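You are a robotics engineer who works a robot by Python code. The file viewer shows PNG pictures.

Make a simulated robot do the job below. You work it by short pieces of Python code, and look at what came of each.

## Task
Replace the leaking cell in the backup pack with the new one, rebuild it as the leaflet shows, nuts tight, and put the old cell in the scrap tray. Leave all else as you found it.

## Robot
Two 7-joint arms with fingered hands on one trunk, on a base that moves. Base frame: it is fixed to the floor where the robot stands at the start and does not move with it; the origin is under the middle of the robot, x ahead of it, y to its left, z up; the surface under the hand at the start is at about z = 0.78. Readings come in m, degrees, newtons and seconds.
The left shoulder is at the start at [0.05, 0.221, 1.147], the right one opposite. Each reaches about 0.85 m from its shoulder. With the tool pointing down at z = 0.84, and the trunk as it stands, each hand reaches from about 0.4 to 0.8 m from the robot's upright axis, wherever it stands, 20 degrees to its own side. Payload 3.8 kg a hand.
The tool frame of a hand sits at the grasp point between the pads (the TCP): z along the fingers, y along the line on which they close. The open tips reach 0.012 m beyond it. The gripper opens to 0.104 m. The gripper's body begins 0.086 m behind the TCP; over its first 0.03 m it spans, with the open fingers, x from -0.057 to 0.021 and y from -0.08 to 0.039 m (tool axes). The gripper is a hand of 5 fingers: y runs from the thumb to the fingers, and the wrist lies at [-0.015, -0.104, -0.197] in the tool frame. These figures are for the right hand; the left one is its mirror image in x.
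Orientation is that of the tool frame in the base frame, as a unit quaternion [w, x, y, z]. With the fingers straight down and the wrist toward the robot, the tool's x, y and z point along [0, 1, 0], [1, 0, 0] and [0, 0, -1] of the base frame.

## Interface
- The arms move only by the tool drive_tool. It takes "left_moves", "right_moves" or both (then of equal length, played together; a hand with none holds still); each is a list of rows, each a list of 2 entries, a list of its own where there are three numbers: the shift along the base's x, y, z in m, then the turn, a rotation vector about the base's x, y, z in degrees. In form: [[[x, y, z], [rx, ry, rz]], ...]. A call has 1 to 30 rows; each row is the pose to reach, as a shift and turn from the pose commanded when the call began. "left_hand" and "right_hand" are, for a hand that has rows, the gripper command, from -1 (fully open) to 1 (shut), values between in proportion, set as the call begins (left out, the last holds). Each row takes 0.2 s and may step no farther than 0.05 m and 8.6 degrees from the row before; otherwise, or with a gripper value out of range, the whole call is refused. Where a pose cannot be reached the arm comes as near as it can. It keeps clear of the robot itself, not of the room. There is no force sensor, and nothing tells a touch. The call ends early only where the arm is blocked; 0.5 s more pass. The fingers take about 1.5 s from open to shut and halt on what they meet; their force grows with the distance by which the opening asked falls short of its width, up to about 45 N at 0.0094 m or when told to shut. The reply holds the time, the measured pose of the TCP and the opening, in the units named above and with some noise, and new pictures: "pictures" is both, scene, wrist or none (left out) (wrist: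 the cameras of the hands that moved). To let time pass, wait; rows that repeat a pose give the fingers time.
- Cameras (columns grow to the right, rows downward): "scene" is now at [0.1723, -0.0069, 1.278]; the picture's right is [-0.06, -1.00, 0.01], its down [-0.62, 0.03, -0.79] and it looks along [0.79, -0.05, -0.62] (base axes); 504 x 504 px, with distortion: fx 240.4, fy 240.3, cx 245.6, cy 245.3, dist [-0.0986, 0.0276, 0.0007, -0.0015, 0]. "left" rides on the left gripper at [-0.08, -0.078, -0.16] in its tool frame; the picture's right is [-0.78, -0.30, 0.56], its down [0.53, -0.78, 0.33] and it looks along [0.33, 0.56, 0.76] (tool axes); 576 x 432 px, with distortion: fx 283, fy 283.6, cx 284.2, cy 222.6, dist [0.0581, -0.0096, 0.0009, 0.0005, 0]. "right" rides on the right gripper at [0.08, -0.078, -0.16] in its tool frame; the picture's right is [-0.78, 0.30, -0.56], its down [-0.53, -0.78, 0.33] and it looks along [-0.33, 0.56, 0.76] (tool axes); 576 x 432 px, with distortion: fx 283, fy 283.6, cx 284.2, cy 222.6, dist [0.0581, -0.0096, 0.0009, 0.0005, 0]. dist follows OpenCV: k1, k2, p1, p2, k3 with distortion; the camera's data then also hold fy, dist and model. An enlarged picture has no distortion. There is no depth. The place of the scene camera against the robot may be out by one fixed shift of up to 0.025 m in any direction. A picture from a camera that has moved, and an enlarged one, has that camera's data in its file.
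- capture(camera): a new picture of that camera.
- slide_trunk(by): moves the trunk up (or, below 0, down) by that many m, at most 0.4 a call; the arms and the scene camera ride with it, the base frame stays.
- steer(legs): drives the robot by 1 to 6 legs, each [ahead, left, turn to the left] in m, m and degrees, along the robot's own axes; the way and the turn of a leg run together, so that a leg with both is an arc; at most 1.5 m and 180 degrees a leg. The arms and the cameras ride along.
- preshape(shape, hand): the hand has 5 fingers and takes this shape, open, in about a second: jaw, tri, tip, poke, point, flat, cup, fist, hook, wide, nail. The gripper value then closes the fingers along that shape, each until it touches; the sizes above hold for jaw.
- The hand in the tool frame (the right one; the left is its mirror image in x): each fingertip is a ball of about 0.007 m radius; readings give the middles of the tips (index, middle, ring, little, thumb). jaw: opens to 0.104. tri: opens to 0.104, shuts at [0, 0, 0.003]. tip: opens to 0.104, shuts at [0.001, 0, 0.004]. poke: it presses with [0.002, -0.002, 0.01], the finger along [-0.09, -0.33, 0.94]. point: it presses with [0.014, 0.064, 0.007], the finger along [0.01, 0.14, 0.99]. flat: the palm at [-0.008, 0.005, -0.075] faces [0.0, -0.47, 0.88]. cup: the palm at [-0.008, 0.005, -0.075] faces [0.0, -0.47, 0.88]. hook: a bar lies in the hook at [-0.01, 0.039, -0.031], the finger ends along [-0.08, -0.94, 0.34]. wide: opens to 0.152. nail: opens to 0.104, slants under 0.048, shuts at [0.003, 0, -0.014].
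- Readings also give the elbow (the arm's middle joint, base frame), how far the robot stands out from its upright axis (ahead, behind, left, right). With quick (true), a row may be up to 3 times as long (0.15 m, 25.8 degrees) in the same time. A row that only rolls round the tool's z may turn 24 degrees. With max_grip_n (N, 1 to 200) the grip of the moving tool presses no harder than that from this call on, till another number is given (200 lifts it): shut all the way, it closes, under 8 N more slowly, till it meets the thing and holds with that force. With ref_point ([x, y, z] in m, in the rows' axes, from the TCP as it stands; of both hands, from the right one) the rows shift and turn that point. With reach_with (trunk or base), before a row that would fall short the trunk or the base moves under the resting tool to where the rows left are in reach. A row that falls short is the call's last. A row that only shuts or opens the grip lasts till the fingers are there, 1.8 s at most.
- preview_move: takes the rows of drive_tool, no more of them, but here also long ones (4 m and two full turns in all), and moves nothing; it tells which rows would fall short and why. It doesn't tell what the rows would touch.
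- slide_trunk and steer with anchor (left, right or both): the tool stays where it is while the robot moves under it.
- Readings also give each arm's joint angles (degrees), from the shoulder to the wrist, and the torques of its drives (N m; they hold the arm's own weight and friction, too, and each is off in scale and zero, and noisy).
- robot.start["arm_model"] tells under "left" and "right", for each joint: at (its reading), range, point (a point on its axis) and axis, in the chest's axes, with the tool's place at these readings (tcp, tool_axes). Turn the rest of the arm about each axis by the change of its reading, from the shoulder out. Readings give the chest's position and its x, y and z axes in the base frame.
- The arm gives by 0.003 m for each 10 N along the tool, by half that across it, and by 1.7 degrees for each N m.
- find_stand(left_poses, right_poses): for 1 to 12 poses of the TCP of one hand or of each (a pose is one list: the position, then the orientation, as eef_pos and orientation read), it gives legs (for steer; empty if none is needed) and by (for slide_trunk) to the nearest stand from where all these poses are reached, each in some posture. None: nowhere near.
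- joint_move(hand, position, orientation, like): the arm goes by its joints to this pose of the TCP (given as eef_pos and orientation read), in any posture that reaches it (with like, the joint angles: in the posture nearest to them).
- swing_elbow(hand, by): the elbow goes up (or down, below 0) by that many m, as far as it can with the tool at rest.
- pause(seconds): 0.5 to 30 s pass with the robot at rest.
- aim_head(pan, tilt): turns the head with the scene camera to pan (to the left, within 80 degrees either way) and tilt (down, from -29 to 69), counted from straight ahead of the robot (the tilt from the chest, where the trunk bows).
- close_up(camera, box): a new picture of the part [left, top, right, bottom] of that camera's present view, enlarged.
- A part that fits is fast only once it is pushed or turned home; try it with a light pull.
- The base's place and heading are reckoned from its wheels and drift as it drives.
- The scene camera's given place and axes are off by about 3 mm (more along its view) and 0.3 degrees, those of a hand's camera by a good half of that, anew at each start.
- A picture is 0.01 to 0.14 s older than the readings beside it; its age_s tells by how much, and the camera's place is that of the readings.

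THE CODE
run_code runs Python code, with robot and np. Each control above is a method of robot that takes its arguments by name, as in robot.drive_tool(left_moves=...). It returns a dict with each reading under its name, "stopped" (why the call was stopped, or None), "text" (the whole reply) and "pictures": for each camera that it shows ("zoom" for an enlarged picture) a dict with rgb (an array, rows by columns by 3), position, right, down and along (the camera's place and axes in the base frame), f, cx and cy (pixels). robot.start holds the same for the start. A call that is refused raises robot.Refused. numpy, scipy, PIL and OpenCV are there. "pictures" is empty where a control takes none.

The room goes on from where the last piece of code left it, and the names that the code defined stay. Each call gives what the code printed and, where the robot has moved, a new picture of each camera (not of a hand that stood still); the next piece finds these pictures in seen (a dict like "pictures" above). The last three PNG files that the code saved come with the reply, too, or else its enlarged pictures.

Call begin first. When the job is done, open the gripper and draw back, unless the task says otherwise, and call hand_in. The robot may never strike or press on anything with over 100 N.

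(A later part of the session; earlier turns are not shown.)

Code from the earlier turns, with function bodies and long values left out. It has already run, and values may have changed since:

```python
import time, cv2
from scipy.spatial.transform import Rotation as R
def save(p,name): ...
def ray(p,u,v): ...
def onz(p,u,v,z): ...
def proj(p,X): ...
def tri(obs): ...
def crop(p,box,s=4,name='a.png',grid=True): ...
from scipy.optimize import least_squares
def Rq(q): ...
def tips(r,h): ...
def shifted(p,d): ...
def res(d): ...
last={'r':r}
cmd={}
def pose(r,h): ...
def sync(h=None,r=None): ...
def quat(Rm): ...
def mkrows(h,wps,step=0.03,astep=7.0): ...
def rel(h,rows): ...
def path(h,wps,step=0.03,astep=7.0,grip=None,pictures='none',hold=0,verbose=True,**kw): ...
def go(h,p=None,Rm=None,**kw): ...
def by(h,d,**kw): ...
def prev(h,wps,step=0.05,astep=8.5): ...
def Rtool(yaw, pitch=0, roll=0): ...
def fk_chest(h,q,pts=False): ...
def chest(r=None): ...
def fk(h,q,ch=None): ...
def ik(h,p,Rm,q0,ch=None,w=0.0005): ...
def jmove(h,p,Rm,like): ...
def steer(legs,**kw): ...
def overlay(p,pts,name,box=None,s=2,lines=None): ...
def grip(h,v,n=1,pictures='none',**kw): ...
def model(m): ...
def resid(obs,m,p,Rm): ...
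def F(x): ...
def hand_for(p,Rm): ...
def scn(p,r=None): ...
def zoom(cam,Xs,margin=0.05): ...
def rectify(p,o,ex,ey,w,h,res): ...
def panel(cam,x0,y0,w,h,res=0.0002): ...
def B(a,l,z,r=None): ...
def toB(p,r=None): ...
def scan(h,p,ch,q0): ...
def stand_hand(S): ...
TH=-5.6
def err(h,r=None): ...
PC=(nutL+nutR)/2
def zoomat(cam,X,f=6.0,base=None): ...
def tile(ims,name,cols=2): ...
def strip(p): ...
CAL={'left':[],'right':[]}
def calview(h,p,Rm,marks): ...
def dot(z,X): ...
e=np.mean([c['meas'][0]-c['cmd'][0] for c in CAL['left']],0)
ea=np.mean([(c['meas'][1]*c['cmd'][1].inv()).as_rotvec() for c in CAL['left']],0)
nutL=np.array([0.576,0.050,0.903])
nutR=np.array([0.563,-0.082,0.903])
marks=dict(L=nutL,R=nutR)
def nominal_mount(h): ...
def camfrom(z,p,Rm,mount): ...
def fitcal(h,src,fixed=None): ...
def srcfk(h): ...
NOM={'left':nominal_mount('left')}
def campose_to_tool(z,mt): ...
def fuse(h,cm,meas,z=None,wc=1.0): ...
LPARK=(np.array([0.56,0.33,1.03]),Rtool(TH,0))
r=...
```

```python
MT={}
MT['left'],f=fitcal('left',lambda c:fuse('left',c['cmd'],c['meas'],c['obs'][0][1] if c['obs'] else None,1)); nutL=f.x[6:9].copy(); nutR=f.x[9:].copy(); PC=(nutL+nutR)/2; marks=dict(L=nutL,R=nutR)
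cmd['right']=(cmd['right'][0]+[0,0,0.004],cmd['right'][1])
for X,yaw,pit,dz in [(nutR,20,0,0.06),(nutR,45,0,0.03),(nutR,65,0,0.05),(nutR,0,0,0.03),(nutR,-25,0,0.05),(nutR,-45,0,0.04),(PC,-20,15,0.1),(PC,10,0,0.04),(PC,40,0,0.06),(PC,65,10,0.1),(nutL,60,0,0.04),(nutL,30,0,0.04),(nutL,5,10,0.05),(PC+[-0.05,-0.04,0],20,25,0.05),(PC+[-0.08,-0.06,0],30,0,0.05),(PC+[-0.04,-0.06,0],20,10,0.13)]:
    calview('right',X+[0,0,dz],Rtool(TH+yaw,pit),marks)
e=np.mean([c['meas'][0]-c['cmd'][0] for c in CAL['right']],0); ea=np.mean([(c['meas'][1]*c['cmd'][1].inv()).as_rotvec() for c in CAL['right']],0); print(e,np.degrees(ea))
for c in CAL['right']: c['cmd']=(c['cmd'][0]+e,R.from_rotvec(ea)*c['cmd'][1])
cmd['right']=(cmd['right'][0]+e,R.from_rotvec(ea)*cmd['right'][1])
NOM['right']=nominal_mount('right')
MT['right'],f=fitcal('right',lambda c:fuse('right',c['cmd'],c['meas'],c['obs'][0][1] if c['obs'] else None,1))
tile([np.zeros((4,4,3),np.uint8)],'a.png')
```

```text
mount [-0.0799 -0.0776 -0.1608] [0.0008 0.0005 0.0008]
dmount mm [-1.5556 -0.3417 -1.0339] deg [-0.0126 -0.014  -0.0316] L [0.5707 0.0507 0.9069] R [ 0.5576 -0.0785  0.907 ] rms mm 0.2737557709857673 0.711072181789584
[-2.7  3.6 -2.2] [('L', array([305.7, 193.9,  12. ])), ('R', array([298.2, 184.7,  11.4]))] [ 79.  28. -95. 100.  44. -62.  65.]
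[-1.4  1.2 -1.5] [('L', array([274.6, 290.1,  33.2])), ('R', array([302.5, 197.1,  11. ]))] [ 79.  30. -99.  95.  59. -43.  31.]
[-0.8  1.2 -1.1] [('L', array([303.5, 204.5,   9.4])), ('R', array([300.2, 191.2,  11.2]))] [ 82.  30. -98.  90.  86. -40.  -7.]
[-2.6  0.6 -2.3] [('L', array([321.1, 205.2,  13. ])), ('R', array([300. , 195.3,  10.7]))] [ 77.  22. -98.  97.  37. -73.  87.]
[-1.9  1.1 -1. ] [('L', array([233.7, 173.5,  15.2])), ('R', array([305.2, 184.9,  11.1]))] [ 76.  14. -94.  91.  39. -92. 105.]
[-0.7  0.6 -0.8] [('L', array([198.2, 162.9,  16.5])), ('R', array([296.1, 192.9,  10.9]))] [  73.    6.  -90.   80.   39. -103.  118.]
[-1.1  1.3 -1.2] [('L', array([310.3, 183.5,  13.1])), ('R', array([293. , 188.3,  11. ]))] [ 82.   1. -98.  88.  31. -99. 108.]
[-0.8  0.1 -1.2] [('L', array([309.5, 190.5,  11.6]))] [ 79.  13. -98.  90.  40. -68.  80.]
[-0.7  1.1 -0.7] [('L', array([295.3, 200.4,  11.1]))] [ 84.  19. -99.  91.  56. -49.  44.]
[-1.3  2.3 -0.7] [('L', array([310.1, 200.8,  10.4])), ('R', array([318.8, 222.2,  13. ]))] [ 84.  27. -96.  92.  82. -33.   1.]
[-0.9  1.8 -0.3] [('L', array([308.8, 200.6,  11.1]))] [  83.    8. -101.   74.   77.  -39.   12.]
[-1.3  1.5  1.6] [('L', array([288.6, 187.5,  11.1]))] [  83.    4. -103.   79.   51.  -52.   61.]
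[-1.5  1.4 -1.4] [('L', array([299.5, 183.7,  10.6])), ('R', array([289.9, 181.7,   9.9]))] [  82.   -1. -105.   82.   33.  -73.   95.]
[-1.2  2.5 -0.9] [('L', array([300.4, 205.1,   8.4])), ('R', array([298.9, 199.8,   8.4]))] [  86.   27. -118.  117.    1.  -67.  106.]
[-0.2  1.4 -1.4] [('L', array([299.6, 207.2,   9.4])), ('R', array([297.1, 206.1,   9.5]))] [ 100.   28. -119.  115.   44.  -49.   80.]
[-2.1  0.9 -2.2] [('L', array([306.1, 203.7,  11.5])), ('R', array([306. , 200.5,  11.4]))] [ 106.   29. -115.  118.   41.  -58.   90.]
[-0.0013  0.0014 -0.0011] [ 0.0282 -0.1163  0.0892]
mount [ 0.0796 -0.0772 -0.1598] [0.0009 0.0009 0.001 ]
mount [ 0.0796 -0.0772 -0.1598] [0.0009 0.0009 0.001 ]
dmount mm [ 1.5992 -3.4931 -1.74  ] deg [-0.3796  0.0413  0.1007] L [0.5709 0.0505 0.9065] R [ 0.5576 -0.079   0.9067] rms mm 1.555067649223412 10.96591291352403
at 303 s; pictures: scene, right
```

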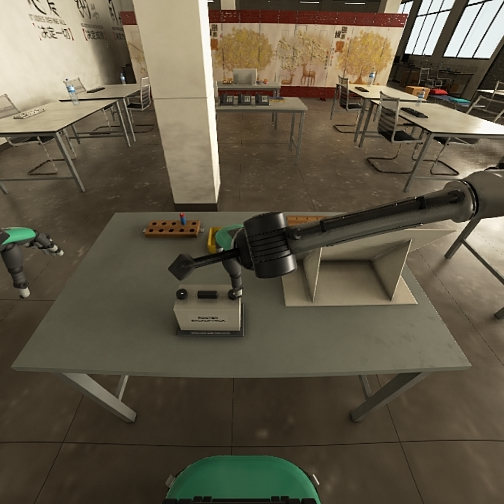

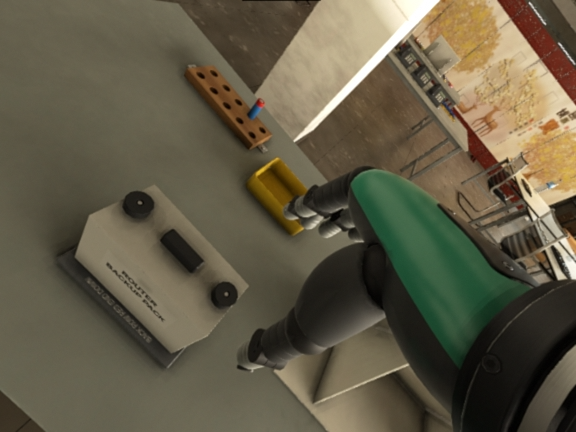

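```python
for c in CAL['right']: c['obs']=[o for o in c['obs'] if o[2][2]<25]
MT['right'],f=fitcal('right',lambda c:fuse('right',c['cmd'],c['meas'],c['obs'][0][1] if c['obs'] else None,1))
nutL=(nutL+f.x[6:9])/2; nutR=(nutR+f.x[9:])/2; PC=(nutL+nutR)/2
TH=np.degrees(np.arctan2(-(nutL-nutR)[0],(nutL-nutR)[1])); print(TH,PC,np.linalg.norm(nutL-nutR))
Rt=R.from_euler('z',TH,degrees=True); P0=np.array([PC[0],PC[1],0])
def W(x,y,z): return P0+Rt.apply([x,y,z])
def toP(p): return Rt.inv().apply(np.array(p)-P0)
def toolpose(h,z=None,wc=1.0): return fuse(h,cmd[h],pose(last['r'],h),z,wc)
def cal(h,z,wc=1.0):
    p,Rm=toolpose(h,z,wc); q=camfrom(z,p,Rm,MT[h]); q['tool']=(p,Rm); return q
def look(h,X=None,f=6.0,wc=1.0):
    if X is None: return cal(h,robot.capture(camera=h)['pictures'][h],wc)
    p,Rm=toolpose(h,None,wc); b=camfrom(dict(f=283.0,fy=283.6,cx=284.2,cy=222.6,dist=np.array([0.0581,-0.0096,0.0009,0.0005,0]),rgb=np.zeros((432,576,3))),p,Rm,MT[h])
    return cal(h,zoomat(h,X,f,base=b),wc)
def ring(c,r,n=48,Rm=None):
    a=np.linspace(0,2*np.pi,n+1); P=np.stack([r*np.cos(a),r*np.sin(a),0*a],1)
    return np.array(c)+(Rm.apply(P) if Rm is not None else P)
def draw(p,curves,s=1,gain=1.0,col=(0,255,255),dots=True):
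    a=np.clip(255*(p['rgb']/255.)**(1/gain),0,255).astype(np.uint8)
    if s!=1: a=cv2.resize(a,None,fx=s,fy=s,interpolation=cv2.INTER_CUBIC)
    a=np.ascontiguousarray(a)
    for cv in curves:
        uv=(proj(p,np.array(cv))+0.5)*s-0.5
        if dots or len(uv)==1:
            for u,v in uv:
                if abs(u)<1e4 and abs(v)<1e4: cv2.circle(a,(int(round(u*16)),int(round(v*16))),16 if len(uv)>1 else 32,col,-1,cv2.LINE_AA,4)
        else: cv2.polylines(a,[np.round(uv*16).astype(np.int32)],False,col,1,cv2.LINE_AA,4)
    return a
def rect(cx,cy,hx,hy,z,n=12):
    c=[(cx-hx,cy-hy),(cx+hx,cy-hy),(cx+hx,cy+hy),(cx-hx,cy+hy),(cx-hx,cy-hy)]; o=[]
    for a,b in zip(c[:-1],c[1:]):
        for t in np.linspace(0,1,n): o.append(W(a[0]+(b[0]-a[0])*t,a[1]+(b[1]-a[1])*t,z))
    return np.array(o)
r=go('right',W(-0.13,-0.06,0.9),Rtool(TH+10,35)); print(r['right_joint angles'])
z1=look('right',W(0,0.065,0.9));z2=look('right',W(0,-0.065,0.9)); z3=look('right',W(0,0,0.85),1.6)
cs=[ring(W(0,y,zz),0.014) for y in (0.065,-0.065) for zz in (0.9075,0.897)]+[rect(0,0,0.038,0.081,0.892),rect(0,0,0.038,0.081,0.79),rect(0,0,0.05,0.09,0.79)]
tile([draw(z,cs,gain=1.5) for z in (z1,z2,z3)]+[draw(z1,[],gain=2)],'a.png')
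```

```text
mount [ 0.0796 -0.0771 -0.1598] [0.0009 0.0009 0.001 ]
dmount mm [ 1.7654 -3.6466 -1.4097] deg [-0.361   0.0693  0.0458] L [0.5709 0.0506 0.9065] R [ 0.5576 -0.079   0.9065] rms mm 0.27587810339969115 0.7219971054956824
-5.816031960358632 [ 0.5642 -0.014   0.9067] 0.1300468996169568
right at [ 0.4274 -0.0616  0.8996] err mm [-1.4 -1.  -0.4] deg [ 0.1 -0.1  0.1] w 0.0943
[73.1, 17.0, -129.8, 117.8, -17.3, -96.7, 121.6]
at 305 s; pictures: scene, right, a.png
```

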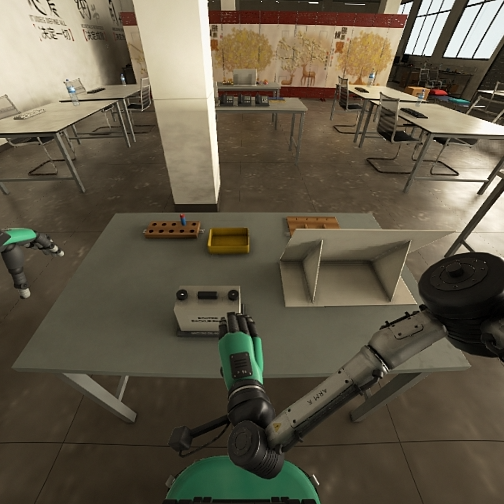

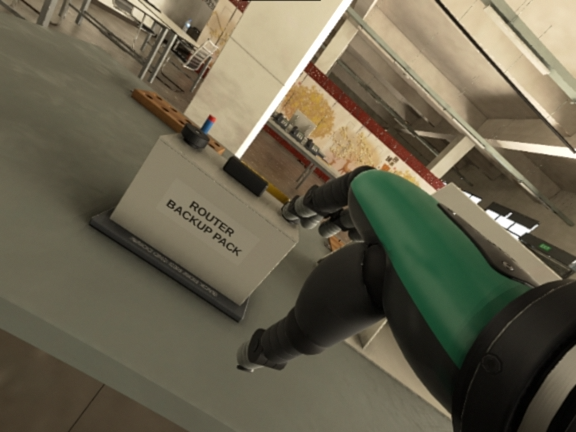

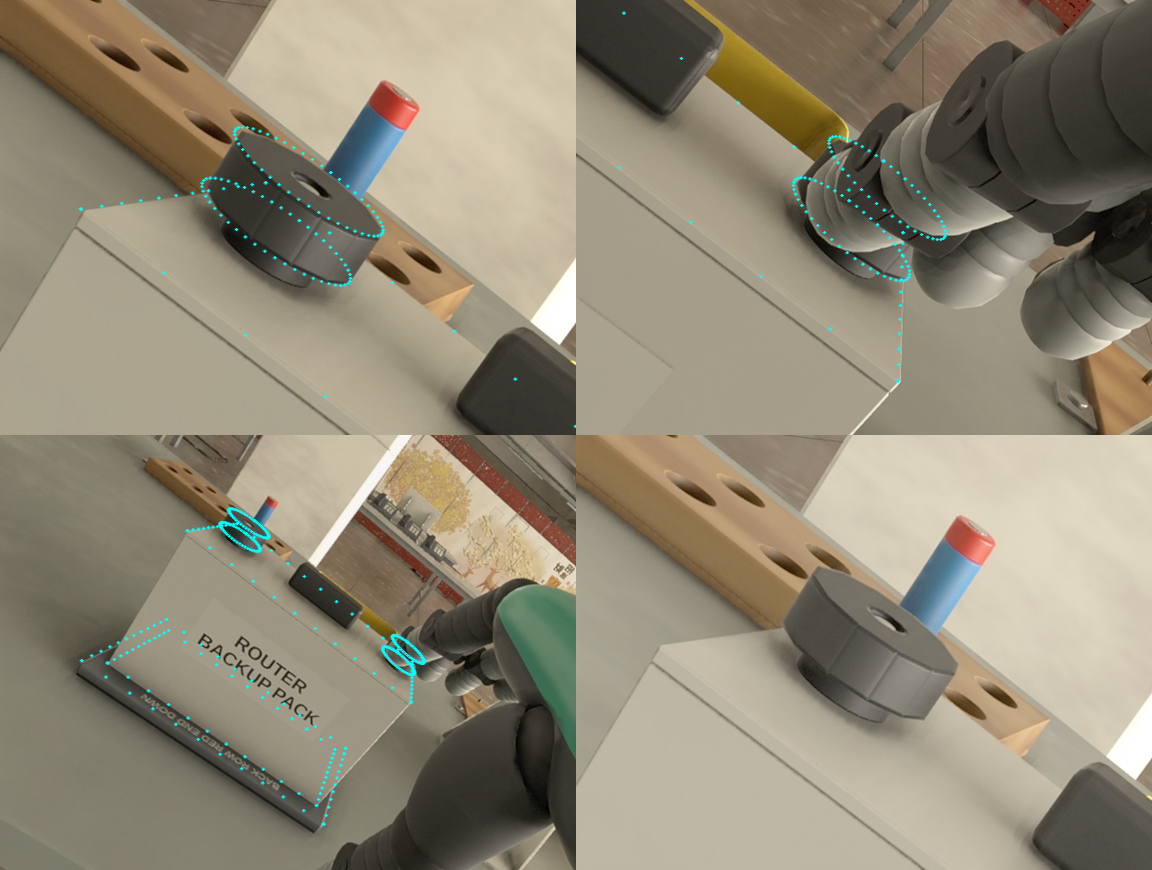

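```python
RPARK=(W(-0.12,-0.30,1.06),Rtool(TH+15,10))
r=path('right',[(W(-0.15,-0.1,0.98),Rtool(TH+10,25)),RPARK]); print(r['right_joint angles'],r['right_elbow'])
def preshape(h,s):
    r=robot.preshape(shape=s,hand=h); last['r']=r; return r
def gv(w): return float(np.clip(1-2*w/0.104,-1,1))
ims=[]
for s in ('tri','tip','nail'):
    r=preshape('left',s); print(s,r['left_width'],r['left_fingertips'])
    for w in (0.045,0.028,0.012):
        r=grip('left',gv(w),pictures='wrist'); print(w,np.array(r['left_fingertips']).round(4).tolist())
        if w==0.028: ims.append(r['pictures']['left'])
tile(ims,'a.png')
```

```text
right at [ 0.4076 -0.134   0.9935] err mm [ -6.8 166.3 -66.5] deg [  1.5 -12.5  -4.3] w 0.0943
[86.4, 43.0, -120.9, 143.7, -0.3, -86.5, 106.7] [0.2672, -0.4748, 1.2407]
tri 0.1023 [[-0.0095, 0.058, 0.0035], [0.0088, 0.0591, 0.0038], [0.0249, -0.0071, -0.0516], [0.0368, -0.0091, -0.0561], [-0.0008, -0.059, 0.0021]]
left grip 0.13461538461538458 w 0.0449 None
0.045 [[-0.0084, 0.0288, 0.0042], [0.0084, 0.0293, 0.0027], [0.025, -0.0075, -0.0548], [0.0371, -0.0083, -0.0611], [-0.0001, -0.0309, 0.0028]]
left grip 0.46153846153846145 w 0.0271 None
0.028 [[-0.0089, 0.0209, 0.0039], [0.0094, 0.0213, 0.0032], [0.0249, -0.0074, -0.0562], [0.0357, -0.0083, -0.0621], [-0.0006, -0.0216, 0.0023]]
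left grip 0.7692307692307692 w 0.0108 None
0.012 [[-0.0084, 0.0114, 0.0041], [0.0087, 0.011, 0.0029], [0.0249, -0.0074, -0.0562], [0.0357, -0.0083, -0.0621], [-0.0012, -0.0095, 0.0018]]
tip 0.0955 [[-0.0009, 0.0553, 0.0032], [0.0086, -0.0038, -0.0437], [0.0249, -0.0074, -0.0562], [0.0373, -0.0076, -0.0619], [-0.0002, -0.0574, 0.0021]]
left grip 0.13461538461538458 w 0.0425 None
0.045 [[-0.0007, 0.0297, 0.0033], [0.0088, -0.0031, -0.0467], [0.0258, -0.0073, -0.0546], [0.0358, -0.0087, -0.0624], [-0.001, -0.0291, 0.003]]
left grip 0.46153846153846145 w 0.0258 None
0.028 [[0.0003, 0.0195, 0.004], [0.0088, -0.0031, -0.0467], [0.0258, -0.0073, -0.0546], [0.0358, -0.0087, -0.0624], [-0.0006, -0.0203, 0.0034]]
left grip 0.7692307692307692 w 0.0115 None
0.012 [[-0.0008, 0.0081, 0.0027], [0.0094, -0.0045, -0.0477], [0.0251, -0.0066, -0.056], [0.0357, -0.0082, -0.0625], [-0.0002, -0.0093, 0.0022]]
nail 0.0955 [[0.0004, 0.0552, 0.0026], [0.0093, -0.0035, -0.0469], [0.0247, -0.007, -0.0554], [0.0355, -0.0083, -0.0623], [0.0001, -0.0593, 0.0013]]
left grip 0.13461538461538458 w 0.0433 None
0.045 [[-0.0012, 0.0289, -0.0145], [0.0093, -0.0035, -0.0469], [0.0247, -0.007, -0.0554], [0.0355, -0.0083, -0.0623], [-0.0014, -0.0301, -0.0148]]
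left grip 0.46153846153846145 w 0.0281 None
0.028 [[-0.0022, 0.021, -0.0138], [0.0079, -0.0044, -0.0473], [0.0247, -0.007, -0.0554], [0.0355, -0.0083, -0.0623], [-0.002, -0.0225, -0.0146]]
left grip 0.7692307692307692 w 0.0122 None
0.012 [[-0.0039, 0.0138, -0.0142], [0.0079, -0.0044, -0.0473], [0.0237, -0.0068, -0.0548], [0.0355, -0.0083, -0.0623], [-0.0027, -0.0138, -0.0152]]
at 323 s; pictures: scene, right, left, a.png
```

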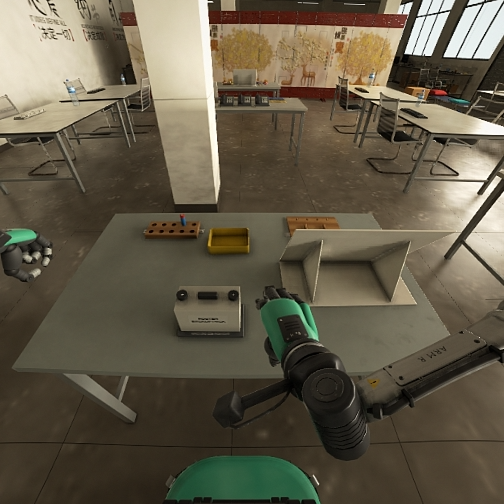

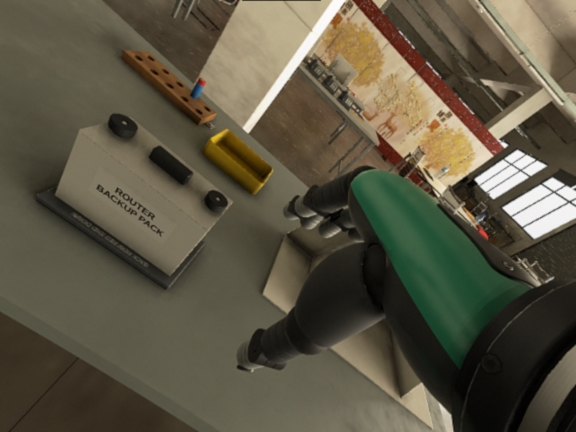

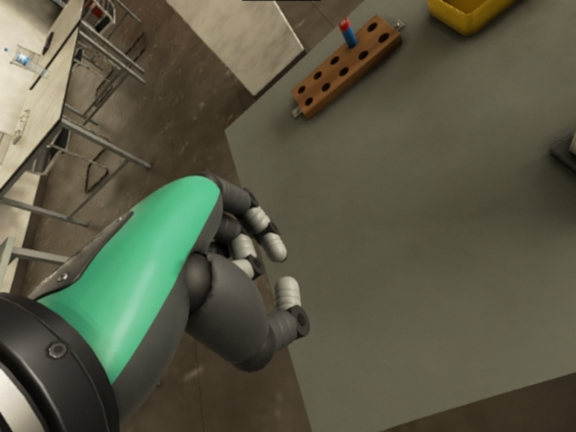

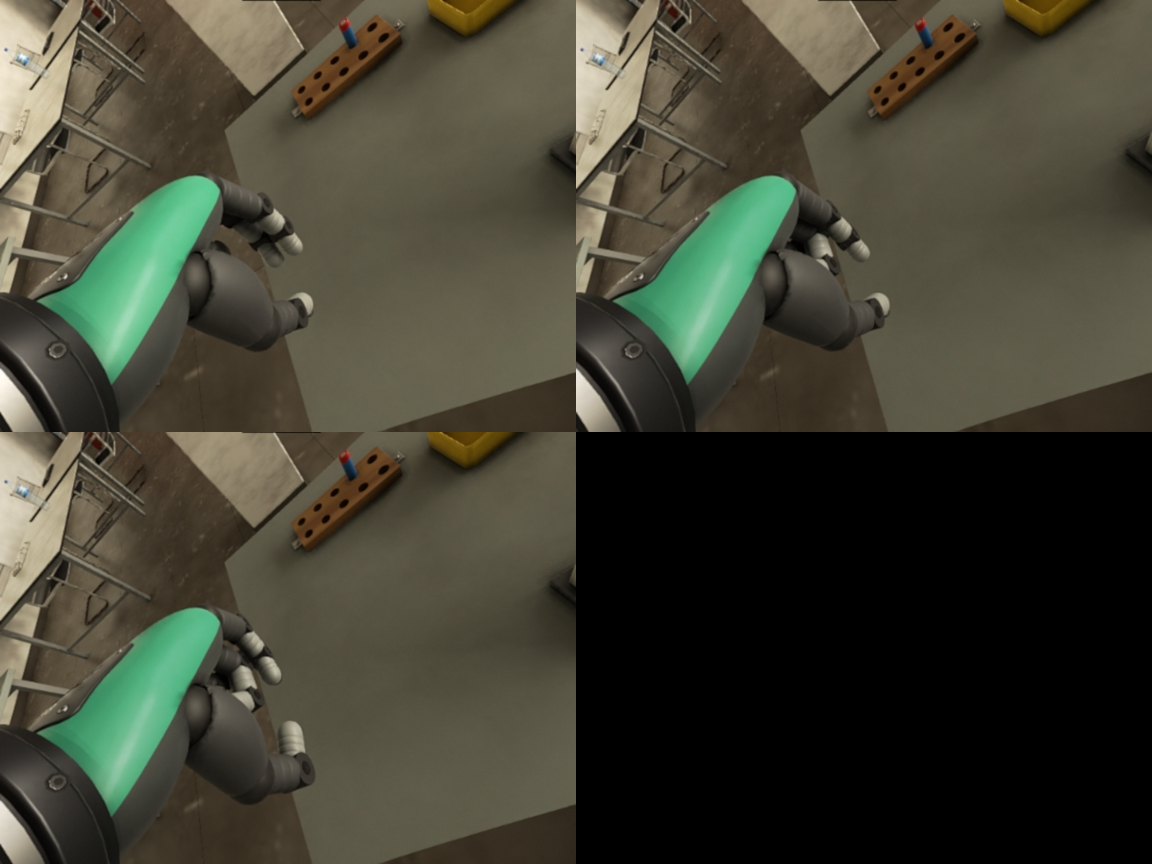

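```python
class Short(Exception): pass
def path(h,wps,step=0.03,astep=7.0,grip=None,pictures='none',hold=0,verbose=True,tol=0.009,**kw):
    rows=mkrows(h,wps,step,astep); rows+= [rows[-1]]*hold
    while rows:
        ch,rows=rows[:30],rows[30:]
        a={h+'_moves':rel(h,ch),'pictures':pictures if not rows else 'none'}
        if grip is not None: a[h+'_hand']=float(grip)
        r=robot.drive_tool(**a,**kw); last['r']=r
        cmd[h]=ch[-1]
        p,Rm=pose(r,h); e=p-cmd[h][0]; ea=np.degrees((Rm*cmd[h][1].inv()).as_rotvec())
        extra=[l for l in r['text'].split('\n') if ':' not in l or l.split(':')[0] not in r]
        if r['stopped'] or np.linalg.norm(e)>tol or np.linalg.norm(ea)>4:
            print('SHORT/STOPPED',r['stopped'],'err',e,ea,extra,r[h+'_joint angles']); sync(h); raise Short()
        if extra and verbose: print(extra)
    if verbose: print(h,'at P',toP(p),'err mm',np.round(e*1000,1),'deg',np.round(ea,1),'w',r[h+'_width'])
    return r
def rezero(h,n=6,amp=0.002):
    es=[];eas=[];p0,R0=cmd[h]
    for i in range(n):
        r=go(h,p0+[0,0,amp*((i+1)%2)],R0,verbose=False,hold=1); p,Rm=pose(r,h); es.append(p-cmd[h][0]); eas.append((Rm*cmd[h][1].inv()).as_rotvec())
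    e=np.mean(es,0);ea=np.mean(eas,0); cmd[h]=(cmd[h][0]+e,R.from_rotvec(ea)*cmd[h][1]); print('rezero',h,np.round(e*1000,2),np.round(np.degrees(ea),2),'sd',np.round(np.std(es,0)*1000,2))
sync('right')
RPARK=(W(-0.07,-0.36,1.13),Rtool(TH+10,10))
wp=[(W(-0.09,-0.13,1.08),Rtool(TH+10,15)),RPARK]
print(prev('right',wp))
r=path('right',wp); print(r['right_joint angles'])
r=preshape('left','tri'); r=grip('left',gv(0.044))
r=path('left',[(W(0,0.065,0.97),Rtool(TH-20)),(W(0,0.065,0.935),Rtool(TH-20))]); rezero('left')
r=go('left',W(0,0.065,0.9065),Rtool(TH-20),step=0.008,pictures='both')
z1=look('left',W(0,0.065,0.9),3)
tp=[[t] for t in tips(r,'left')[[0,1,4]]]
tile([draw(z1,cs[:2]+tp,gain=1.5)],'a.png',1)
```

```text
every row is in reach
right fingertips at the last pose, as now bent (base frame): [[0.51, -0.356, 1.134], [0.513, -0.372, 1.135], [0.513, -0.389, 1.139], [0.51, -0.405, 1.157], [0.404, -0.37, 1.118]]
right at P [-0.069  -0.3616  1.13  ] err mm [ 0.8 -1.7  0. ] deg [0.2 0.5 0.2] w 0.0943
[106.5, 92.7, -98.2, 135.3, 66.5, -56.6, 39.9]
left grip 0.15384615384615385 w 0.043 None
left at P [0.0008 0.065  0.9342] err mm [ 0.8 -0.1 -0.8] deg [0.  0.2 0.2] w 0.0441
rezero left [ 0.13 -0.04 -0.67] [0.04 0.16 0.24] sd [0.49 0.72 0.95]
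left at P [-0.0009  0.0652  0.9063] err mm [-0.9  0.3 -0.2] deg [ 0.1 -0.4 -0.3] w 0.0441
at 336 s; pictures: scene, right, left, a.png
```

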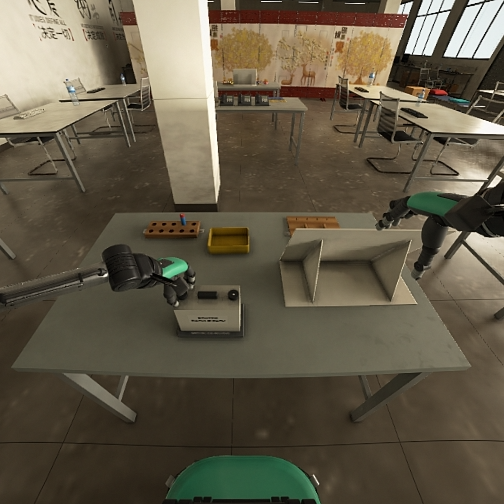

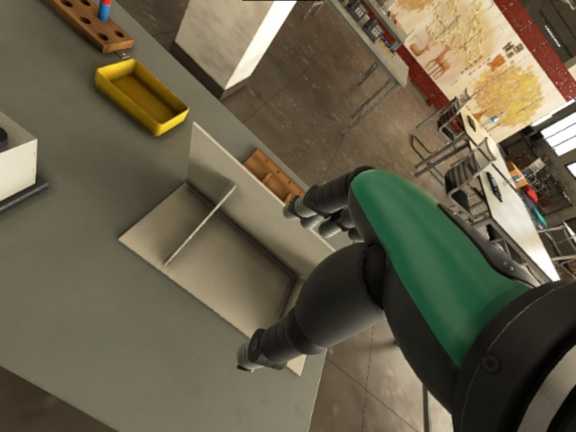

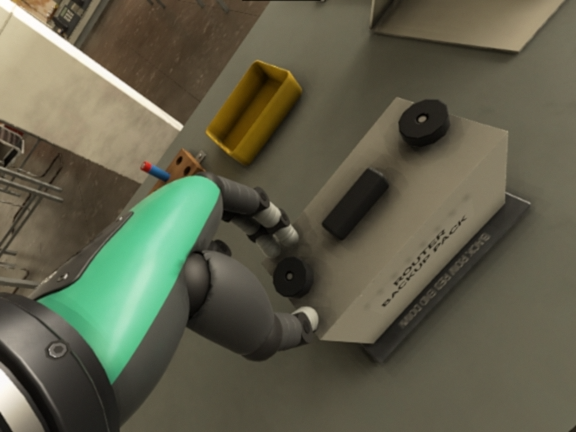

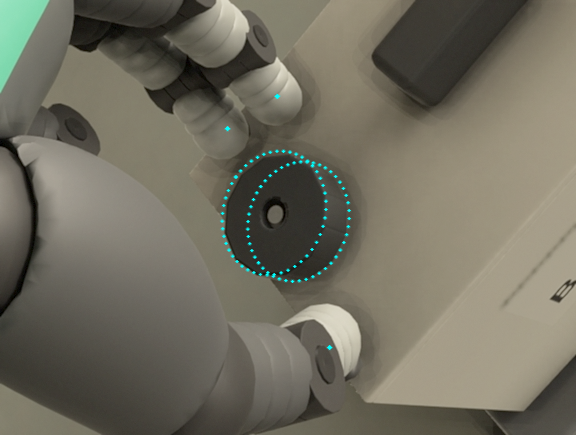

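```python
r=grip('left',1,n=2,max_grip_n=30); print(r['left_fingertips'],np.round(err('left')*1000,1))
z1=look('left',W(0,0.065,0.9),3); s1=robot.close_up(camera='scene',box=[160,260,260,360])['pictures']['zoom']
r=go('left',None,Rtool(TH-8),astep=2,pictures='both'); print(r['left_fingertips'],r['left_joint torques'])
z2=look('left',W(0,0.065,0.9),3); s2=robot.close_up(camera='scene',box=[160,260,260,360])['pictures']['zoom']
z3=look('left',W(0,-0.065,0.9),6); print(dot(z3,nutR),proj(z3,nutR))
tile([draw(z,cs[:2],gain=1.7) for z in (z1,z2)]+[s1,s2],'a.png')
```

```text
left grip 1 w 0.017 None
[[-0.0088, 0.0149, 0.0042], [0.0083, 0.0153, 0.0035], [0.0241, -0.0062, -0.0638], [0.037, -0.0064, -0.0694], [0.0002, -0.0179, 0.0031]] [-1.1  0.2  0.1]
left at P [-0.0011  0.0654  0.9066] err mm [-1.1  0.5  0.1] deg [-0.2 -0.5 -0.3] w 0.0155
[[-0.0085, 0.0155, 0.0033], [0.0104, 0.0145, 0.0038], [0.0255, -0.0042, -0.0656], [0.037, -0.0064, -0.0694], [-0.001, -0.0174, 0.0016]] [14.59, 2.62, 9.1, 2.18, -0.92, 0.45, 0.14]
(np.float64(281.8988995873452), np.float64(180.74002751031637), np.float64(12.465048150625426)) [[286.1078 167.5481]]
at 340 s; pictures: scene, left, a.png
```

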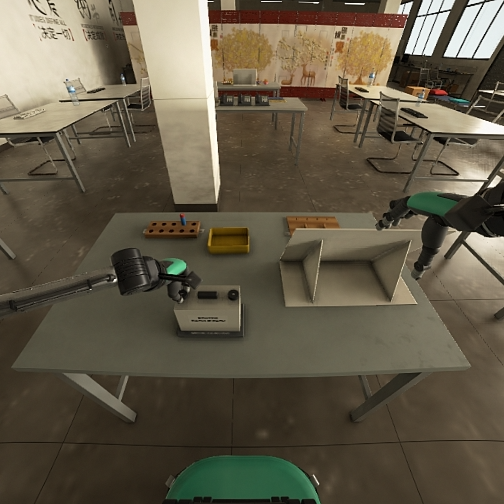

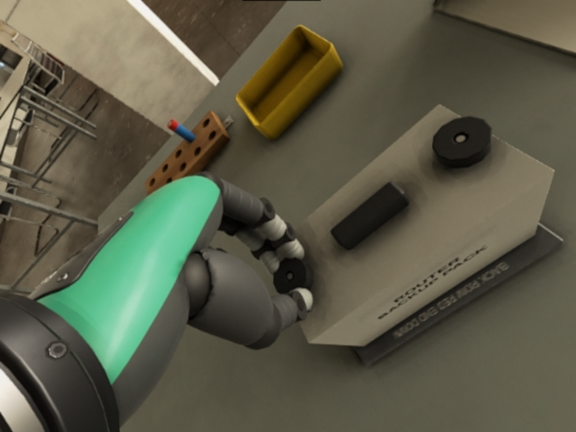

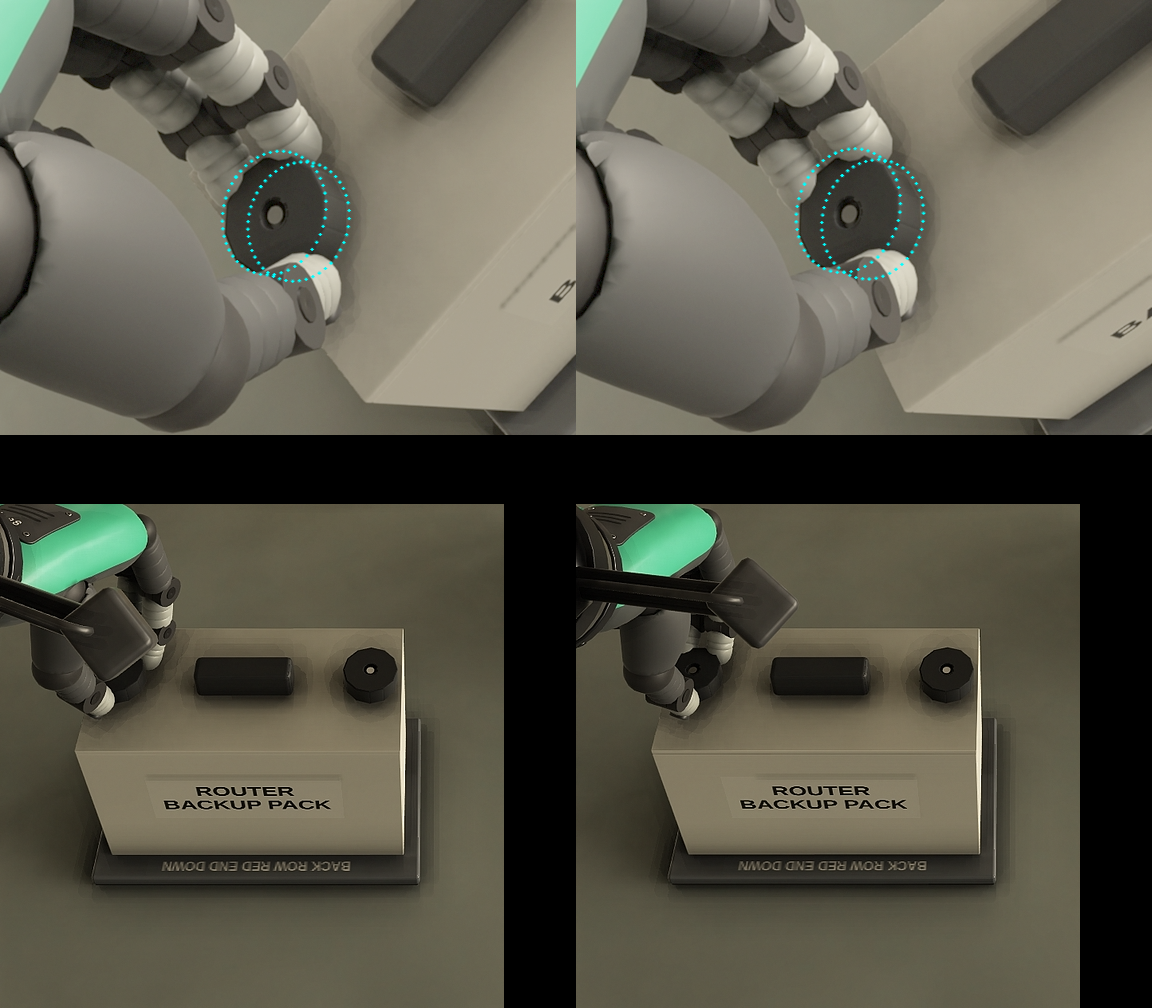

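```python
def stroke(y,z,a0,a1,dz=0.0,fN=30,first=False,wopen=0.042,after=True):
    if not first:
        r=go('left',W(0,y,z),Rtool(TH+a0),astep=12,verbose=False)
        r=robot.drive_tool(left_moves=[[[0,0,0],[0,0,0]]]*2,left_hand=1.0,max_grip_n=fN); last['r']=r
    w0=last['r']['left_width']
    r=go('left',W(0,y,z+dz),Rtool(TH+a1),astep=6,verbose=False)
    print('stroke w',w0,r['left_width'],'err',np.round(err('left')*1000,1),np.round(np.degrees((pose(r,'left')[1]*cmd['left'][1].inv()).as_rotvec()),1),'tips',np.round(np.array(r['left_fingertips'])[[0,1,4]]*1000,0).tolist())
    if after:
        r=robot.drive_tool(left_moves=[[[0,0,0],[0,0,0]]],left_hand=gv(wopen)); last['r']=r
    return r
def nutshot(y,zs=(0.9075,),f=6):
    z=look('left',W(0,y,0.905),f); return z
shots=[]
r=stroke(0.065,0.9065,None,45,first=True)
for k in range(3):
    go('left',W(0,0.065,0.9065),Rtool(TH-65),astep=8,verbose=False); shots.append(nutshot(0.065))
    if k<2: r=stroke(0.065,0.9065,-65,55)
tile([draw(z,cs[:2],gain=1.8) for z in shots],'a.png')
```

```text
stroke w 0.0155 0.0165 err [-0.2  0.1 -0.1] [ 0.2 -0.4 -0.3] tips [[-9.0, 14.0, 3.0], [10.0, 14.0, 4.0], [1.0, -18.0, 1.0]]
stroke w 0.0176 0.0151 err [0.  1.4 0.9] [ 0.3 -0.1  0.1] tips [[-8.0, 15.0, 4.0], [8.0, 14.0, 4.0], [0.0, -19.0, 4.0]]
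stroke w 0.0163 0.013 err [-3.6  3.4 -0.2] [ 0.5 -0.1 -0. ] tips [[-10.0, 17.0, 4.0], [11.0, 8.0, 1.0], [-1.0, -16.0, 2.0]]
at 372 s; pictures: scene, left, a.png
```

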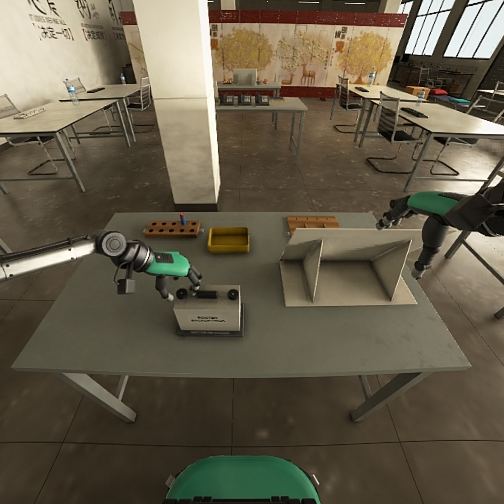

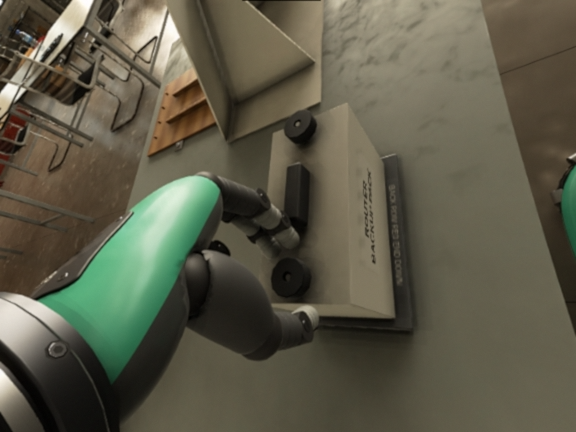

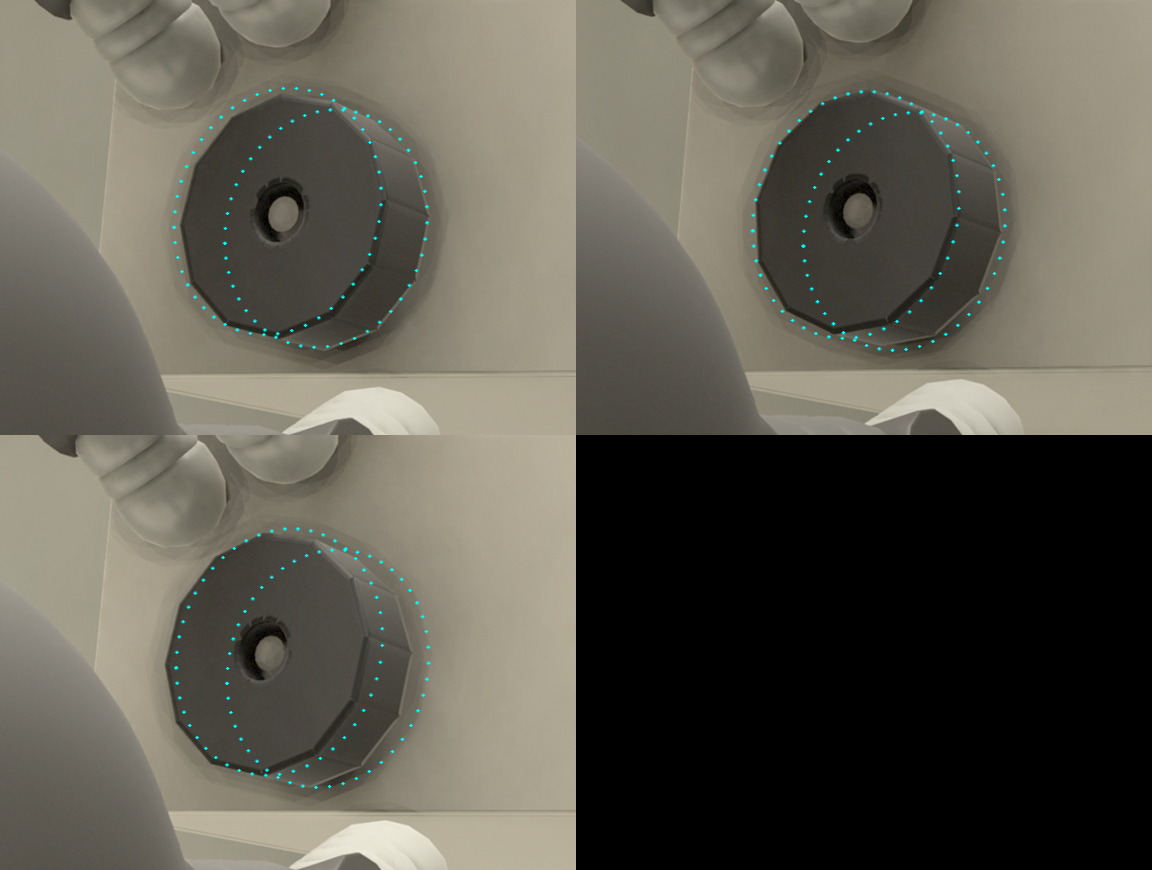

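```python
print(np.round(err('left')*1000,1),last['r']['left_joint angles'],last['r']['chest position'])
rezero('left')
shots=[]
for k in range(3):
    r=stroke(0.065,0.9075,-65,45,dz=0.0004,fN=12); print(r['left_joint angles'],np.round(err('left')*1000,1))
    go('left',W(0,0.065,0.9075),Rtool(TH-65),astep=8,verbose=False,hold=1); print(np.round(err('left')*1000,1)); shots.append(nutshot(0.065))
tile([draw(z,cs[:2],gain=1.8) for z in shots],'a.png')
```

```text
[-0.2  0.3  0.6] [71.1, 52.5, -90.7, 91.3, 98.7, -40.5, -37.1] [0.0429, -0.0468, 1.2778]
rezero left [ 0.01 -0.09  0.82] [-0.07 -0.48 -0.13] sd [0.38 0.28 0.51]
stroke w 0.0208 0.0192 err [ 1.8 -0.3 -0.4] [-0.6 -0.6 -0.1] tips [[-9.0, 15.0, 4.0], [8.0, 17.0, 4.0], [1.0, -18.0, 2.0]]
[62.1, 35.8, -83.1, 99.6, 29.5, -95.4, 109.2] [ 0.1  0.4 -0.5]
[ 0.3  0.7 -0.3]
stroke w 0.0185 0.018 err [ 1.1 -0.2  0.9] [-0.7 -0.3  0.2] tips [[-9.0, 16.0, 4.0], [9.0, 16.0, 4.0], [-2.0, -18.0, 2.0]]
[65.0, 36.1, -86.5, 99.4, 31.9, -94.1, 111.0] [1.6 0.3 0.4]
[1.4 0.5 0.3]
stroke w 0.0214 0.0199 err [ 1.7 -0.4  0.2] [-0.1 -0.3 -0.1] tips [[-9.0, 17.0, 4.0], [8.0, 16.0, 4.0], [-0.0, -18.0, 4.0]]
[67.6, 35.9, -89.7, 99.4, 33.5, -93.6, 112.6] [ 0.  -0.   0.4]
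[0.8 0.2 0.6]
at 410 s; pictures: scene, a.png
```

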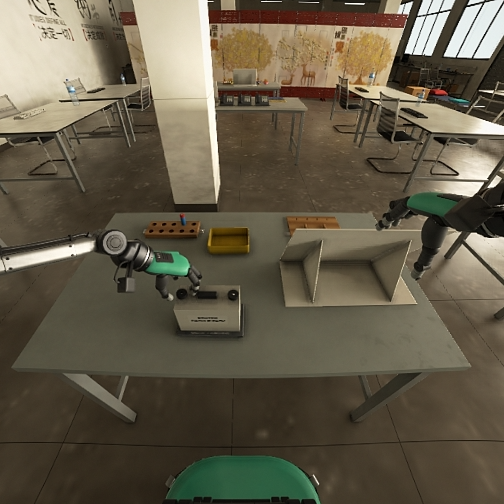

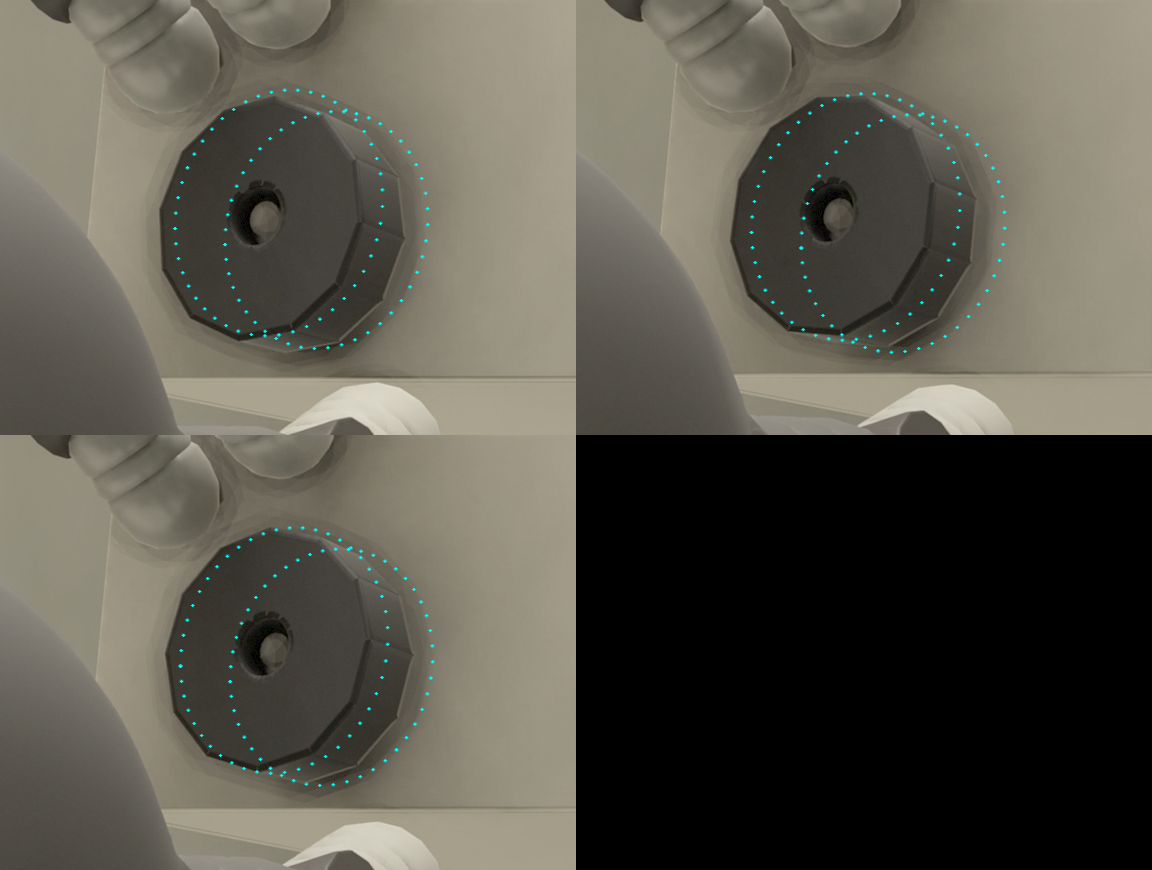

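```python
from scipy.ndimage import map_coordinates
def pj(p,X):
    if p.get('dist') is not None: return proj(p,X)
    X=np.atleast_2d(X)-p['position']; d_=X@p['along']
    return np.stack([p['cx']+p['f']*(X@p['right'])/d_,p['cy']+p['f']*(X@p['down'])/d_],1)
def feat(p,sig=1.0):
    key='_f%g'%sig
    if key not in p: p[key]=cv2.GaussianBlur(np.sqrt(p['rgb'].astype(np.float32)+4)*10,(0,0),sig)
    return p[key]
def edgefit(items,x0,ranges=(14,7,4,3),minmag=1.0,prior=None,xs=0.001,show=None,gain=1.6,cols=2):
    # items: list of (picture, fn(x)->(N,3) points, fn tangent or None, sign) ; sign: +1 brighter on the left of travel, 0 any
    x=np.array(x0,float)
    for rg in ranges:
        M=[]
        for p,fn,sg in items:
            X,T=fn(x); uv=pj(p,X); t=pj(p,X+1e-4*T)-uv; t/=np.linalg.norm(t,axis=1)[:,None]+1e-12; n=np.stack([t[:,1],-t[:,0]],1)
            F_=feat(p); s=np.arange(-rg-1,rg+1.01,0.5); Hh,Wd=F_.shape[:2]
            pr=0
            for k in (-1.5,0,1.5):
                Q=uv[:,None]+n[:,None]*s[None,:,None]+k*t[:,None]
                pr=pr+np.stack([map_coordinates(F_[...,c],[Q[...,1],Q[...,0]],order=1,mode='nearest') for c in range(3)],-1)/3
            g_=(pr[:,2:]-pr[:,:-2]); mag=np.linalg.norm(g_,axis=2)/np.sqrt(3)
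            if sg: mag=np.where(g_.sum(2)*sg>0,mag,0)
            ss=s[1:-1]; sc_=mag*np.exp(-0.5*(ss/(rg*1.2))**2); j=np.clip(sc_.argmax(1),1,len(ss)-2); ii=np.arange(len(j))
            a,b,c=mag[ii,j-1],mag[ii,j],mag[ii,j+1]; den=a-2*b+c; off=ss[j]+0.5*np.clip(np.where(den<-1e-6,0.5*(a-c)/np.minimum(den,-1e-6),0),-1,1)
            ok=(b>minmag)&(b>=a)&(b>=c)&(uv[:,0]>3)&(uv[:,0]<Wd-4)&(uv[:,1]>3)&(uv[:,1]<Hh-4)
            M.append((uv+n*off[:,None],n,ok))
        def Fr(x):
            o=[(((pj(p,fn(x)[0])-m)*n).sum(1))[ok] for (p,fn,sg),(m,n,ok) in zip(items,M)]
            if prior is not None: o.append(prior(x))
            return np.concatenate(o)
        f=least_squares(Fr,x,loss='cauchy',f_scale=max(0.6,rg/4),x_scale=xs); x=f.x
    inl=np.abs(f.fun)<1.2
    info=dict(n=len(f.fun),inl=int(inl.sum()),rms=float(np.sqrt(np.mean(f.fun[inl]**2))) if inl.any() else None)
    if show:
        ps=[]
        for p,_,_ in items:
            if not any(p is q for q in ps): ps.append(p)
        tile([draw(p,[fn(x)[0] for q,fn,_ in items if q is p],gain=gain) for p in ps],show,min(cols,len(ps)))
    return x,info
def seg(a,b,n=20,m=0.04):
    a=np.array(a,float);b=np.array(b,float); t=np.linspace(m,1-m,n)[:,None]; return a+(b-a)*t,np.tile((b-a)/np.linalg.norm(b-a),(n,1))
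def arc(c,r,a0=0,a1=360,n=40):
    a=np.radians(np.linspace(a0,a1,n,endpoint=(a1-a0<360))); return np.array(c)+r*np.stack([np.cos(a),np.sin(a),0*a],1),np.stack([-np.sin(a),np.cos(a),0*a],1)
def cat(*L): return np.vstack([l[0] for l in L]),np.vstack([l[1] for l in L])
def xf(PT,x,y,a,z=0):
    c,s=np.cos(a),np.sin(a); M=np.array([[c,-s,0],[s,c,0],[0,0,1]]); return PT[0]@M.T+[x,y,z],PT[1]@M.T
def boxtop(hx,hy,z,n=30):
    return cat(seg([-hx,-hy,z],[hx,-hy,z],n//2),seg([hx,-hy,z],[hx,hy,z],n),seg([hx,hy,z],[-hx,hy,z],n//2),seg([-hx,hy,z],[-hx,-hy,z],n))
def packviews(h='left',zc=0.892,poses=None):
    vs=[]
    for p_,R_ in poses or [(W(-0.02,0.10,0.97),Rtool(TH-55)),(W(-0.0,0.10,0.97),Rtool(TH-10))]:
        go(h,p_,R_,verbose=False,hold=1); vs.append(look(h,W(0,0,zc),1.7))
    return vs
go('left',W(0,0.065,0.95),None,verbose=False)
vs=packviews(poses=[(W(-0.02,0.11,0.97),Rtool(TH-60)),(W(0.0,0.10,0.97),Rtool(TH-30)),(W(0.0,0.08,0.97),Rtool(TH+5))])
x,info=edgefit([(v,lambda x:xf(boxtop(x[3],x[4],x[5]),x[0],x[1],x[2]),0) for v in vs],[P0[0],P0[1],np.radians(TH),0.038,0.081,0.892],xs=[1e-3,1e-3,1e-2,1e-3,1e-3,1e-3],show='a.png',ranges=(7,4,3,2))
print(x,np.degrees(x[2]),info,P0,TH)
```

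```text
[ 0.5653 -0.0127 -0.1078  0.0385  0.0811  0.8921] -6.173920842021011 {'n': 139, 'inl': 125, 'rms': 0.3376273279459112} [ 0.5642 -0.014   0.    ] -5.816031960358632
at 416 s; pictures: scene, left, a.png
```

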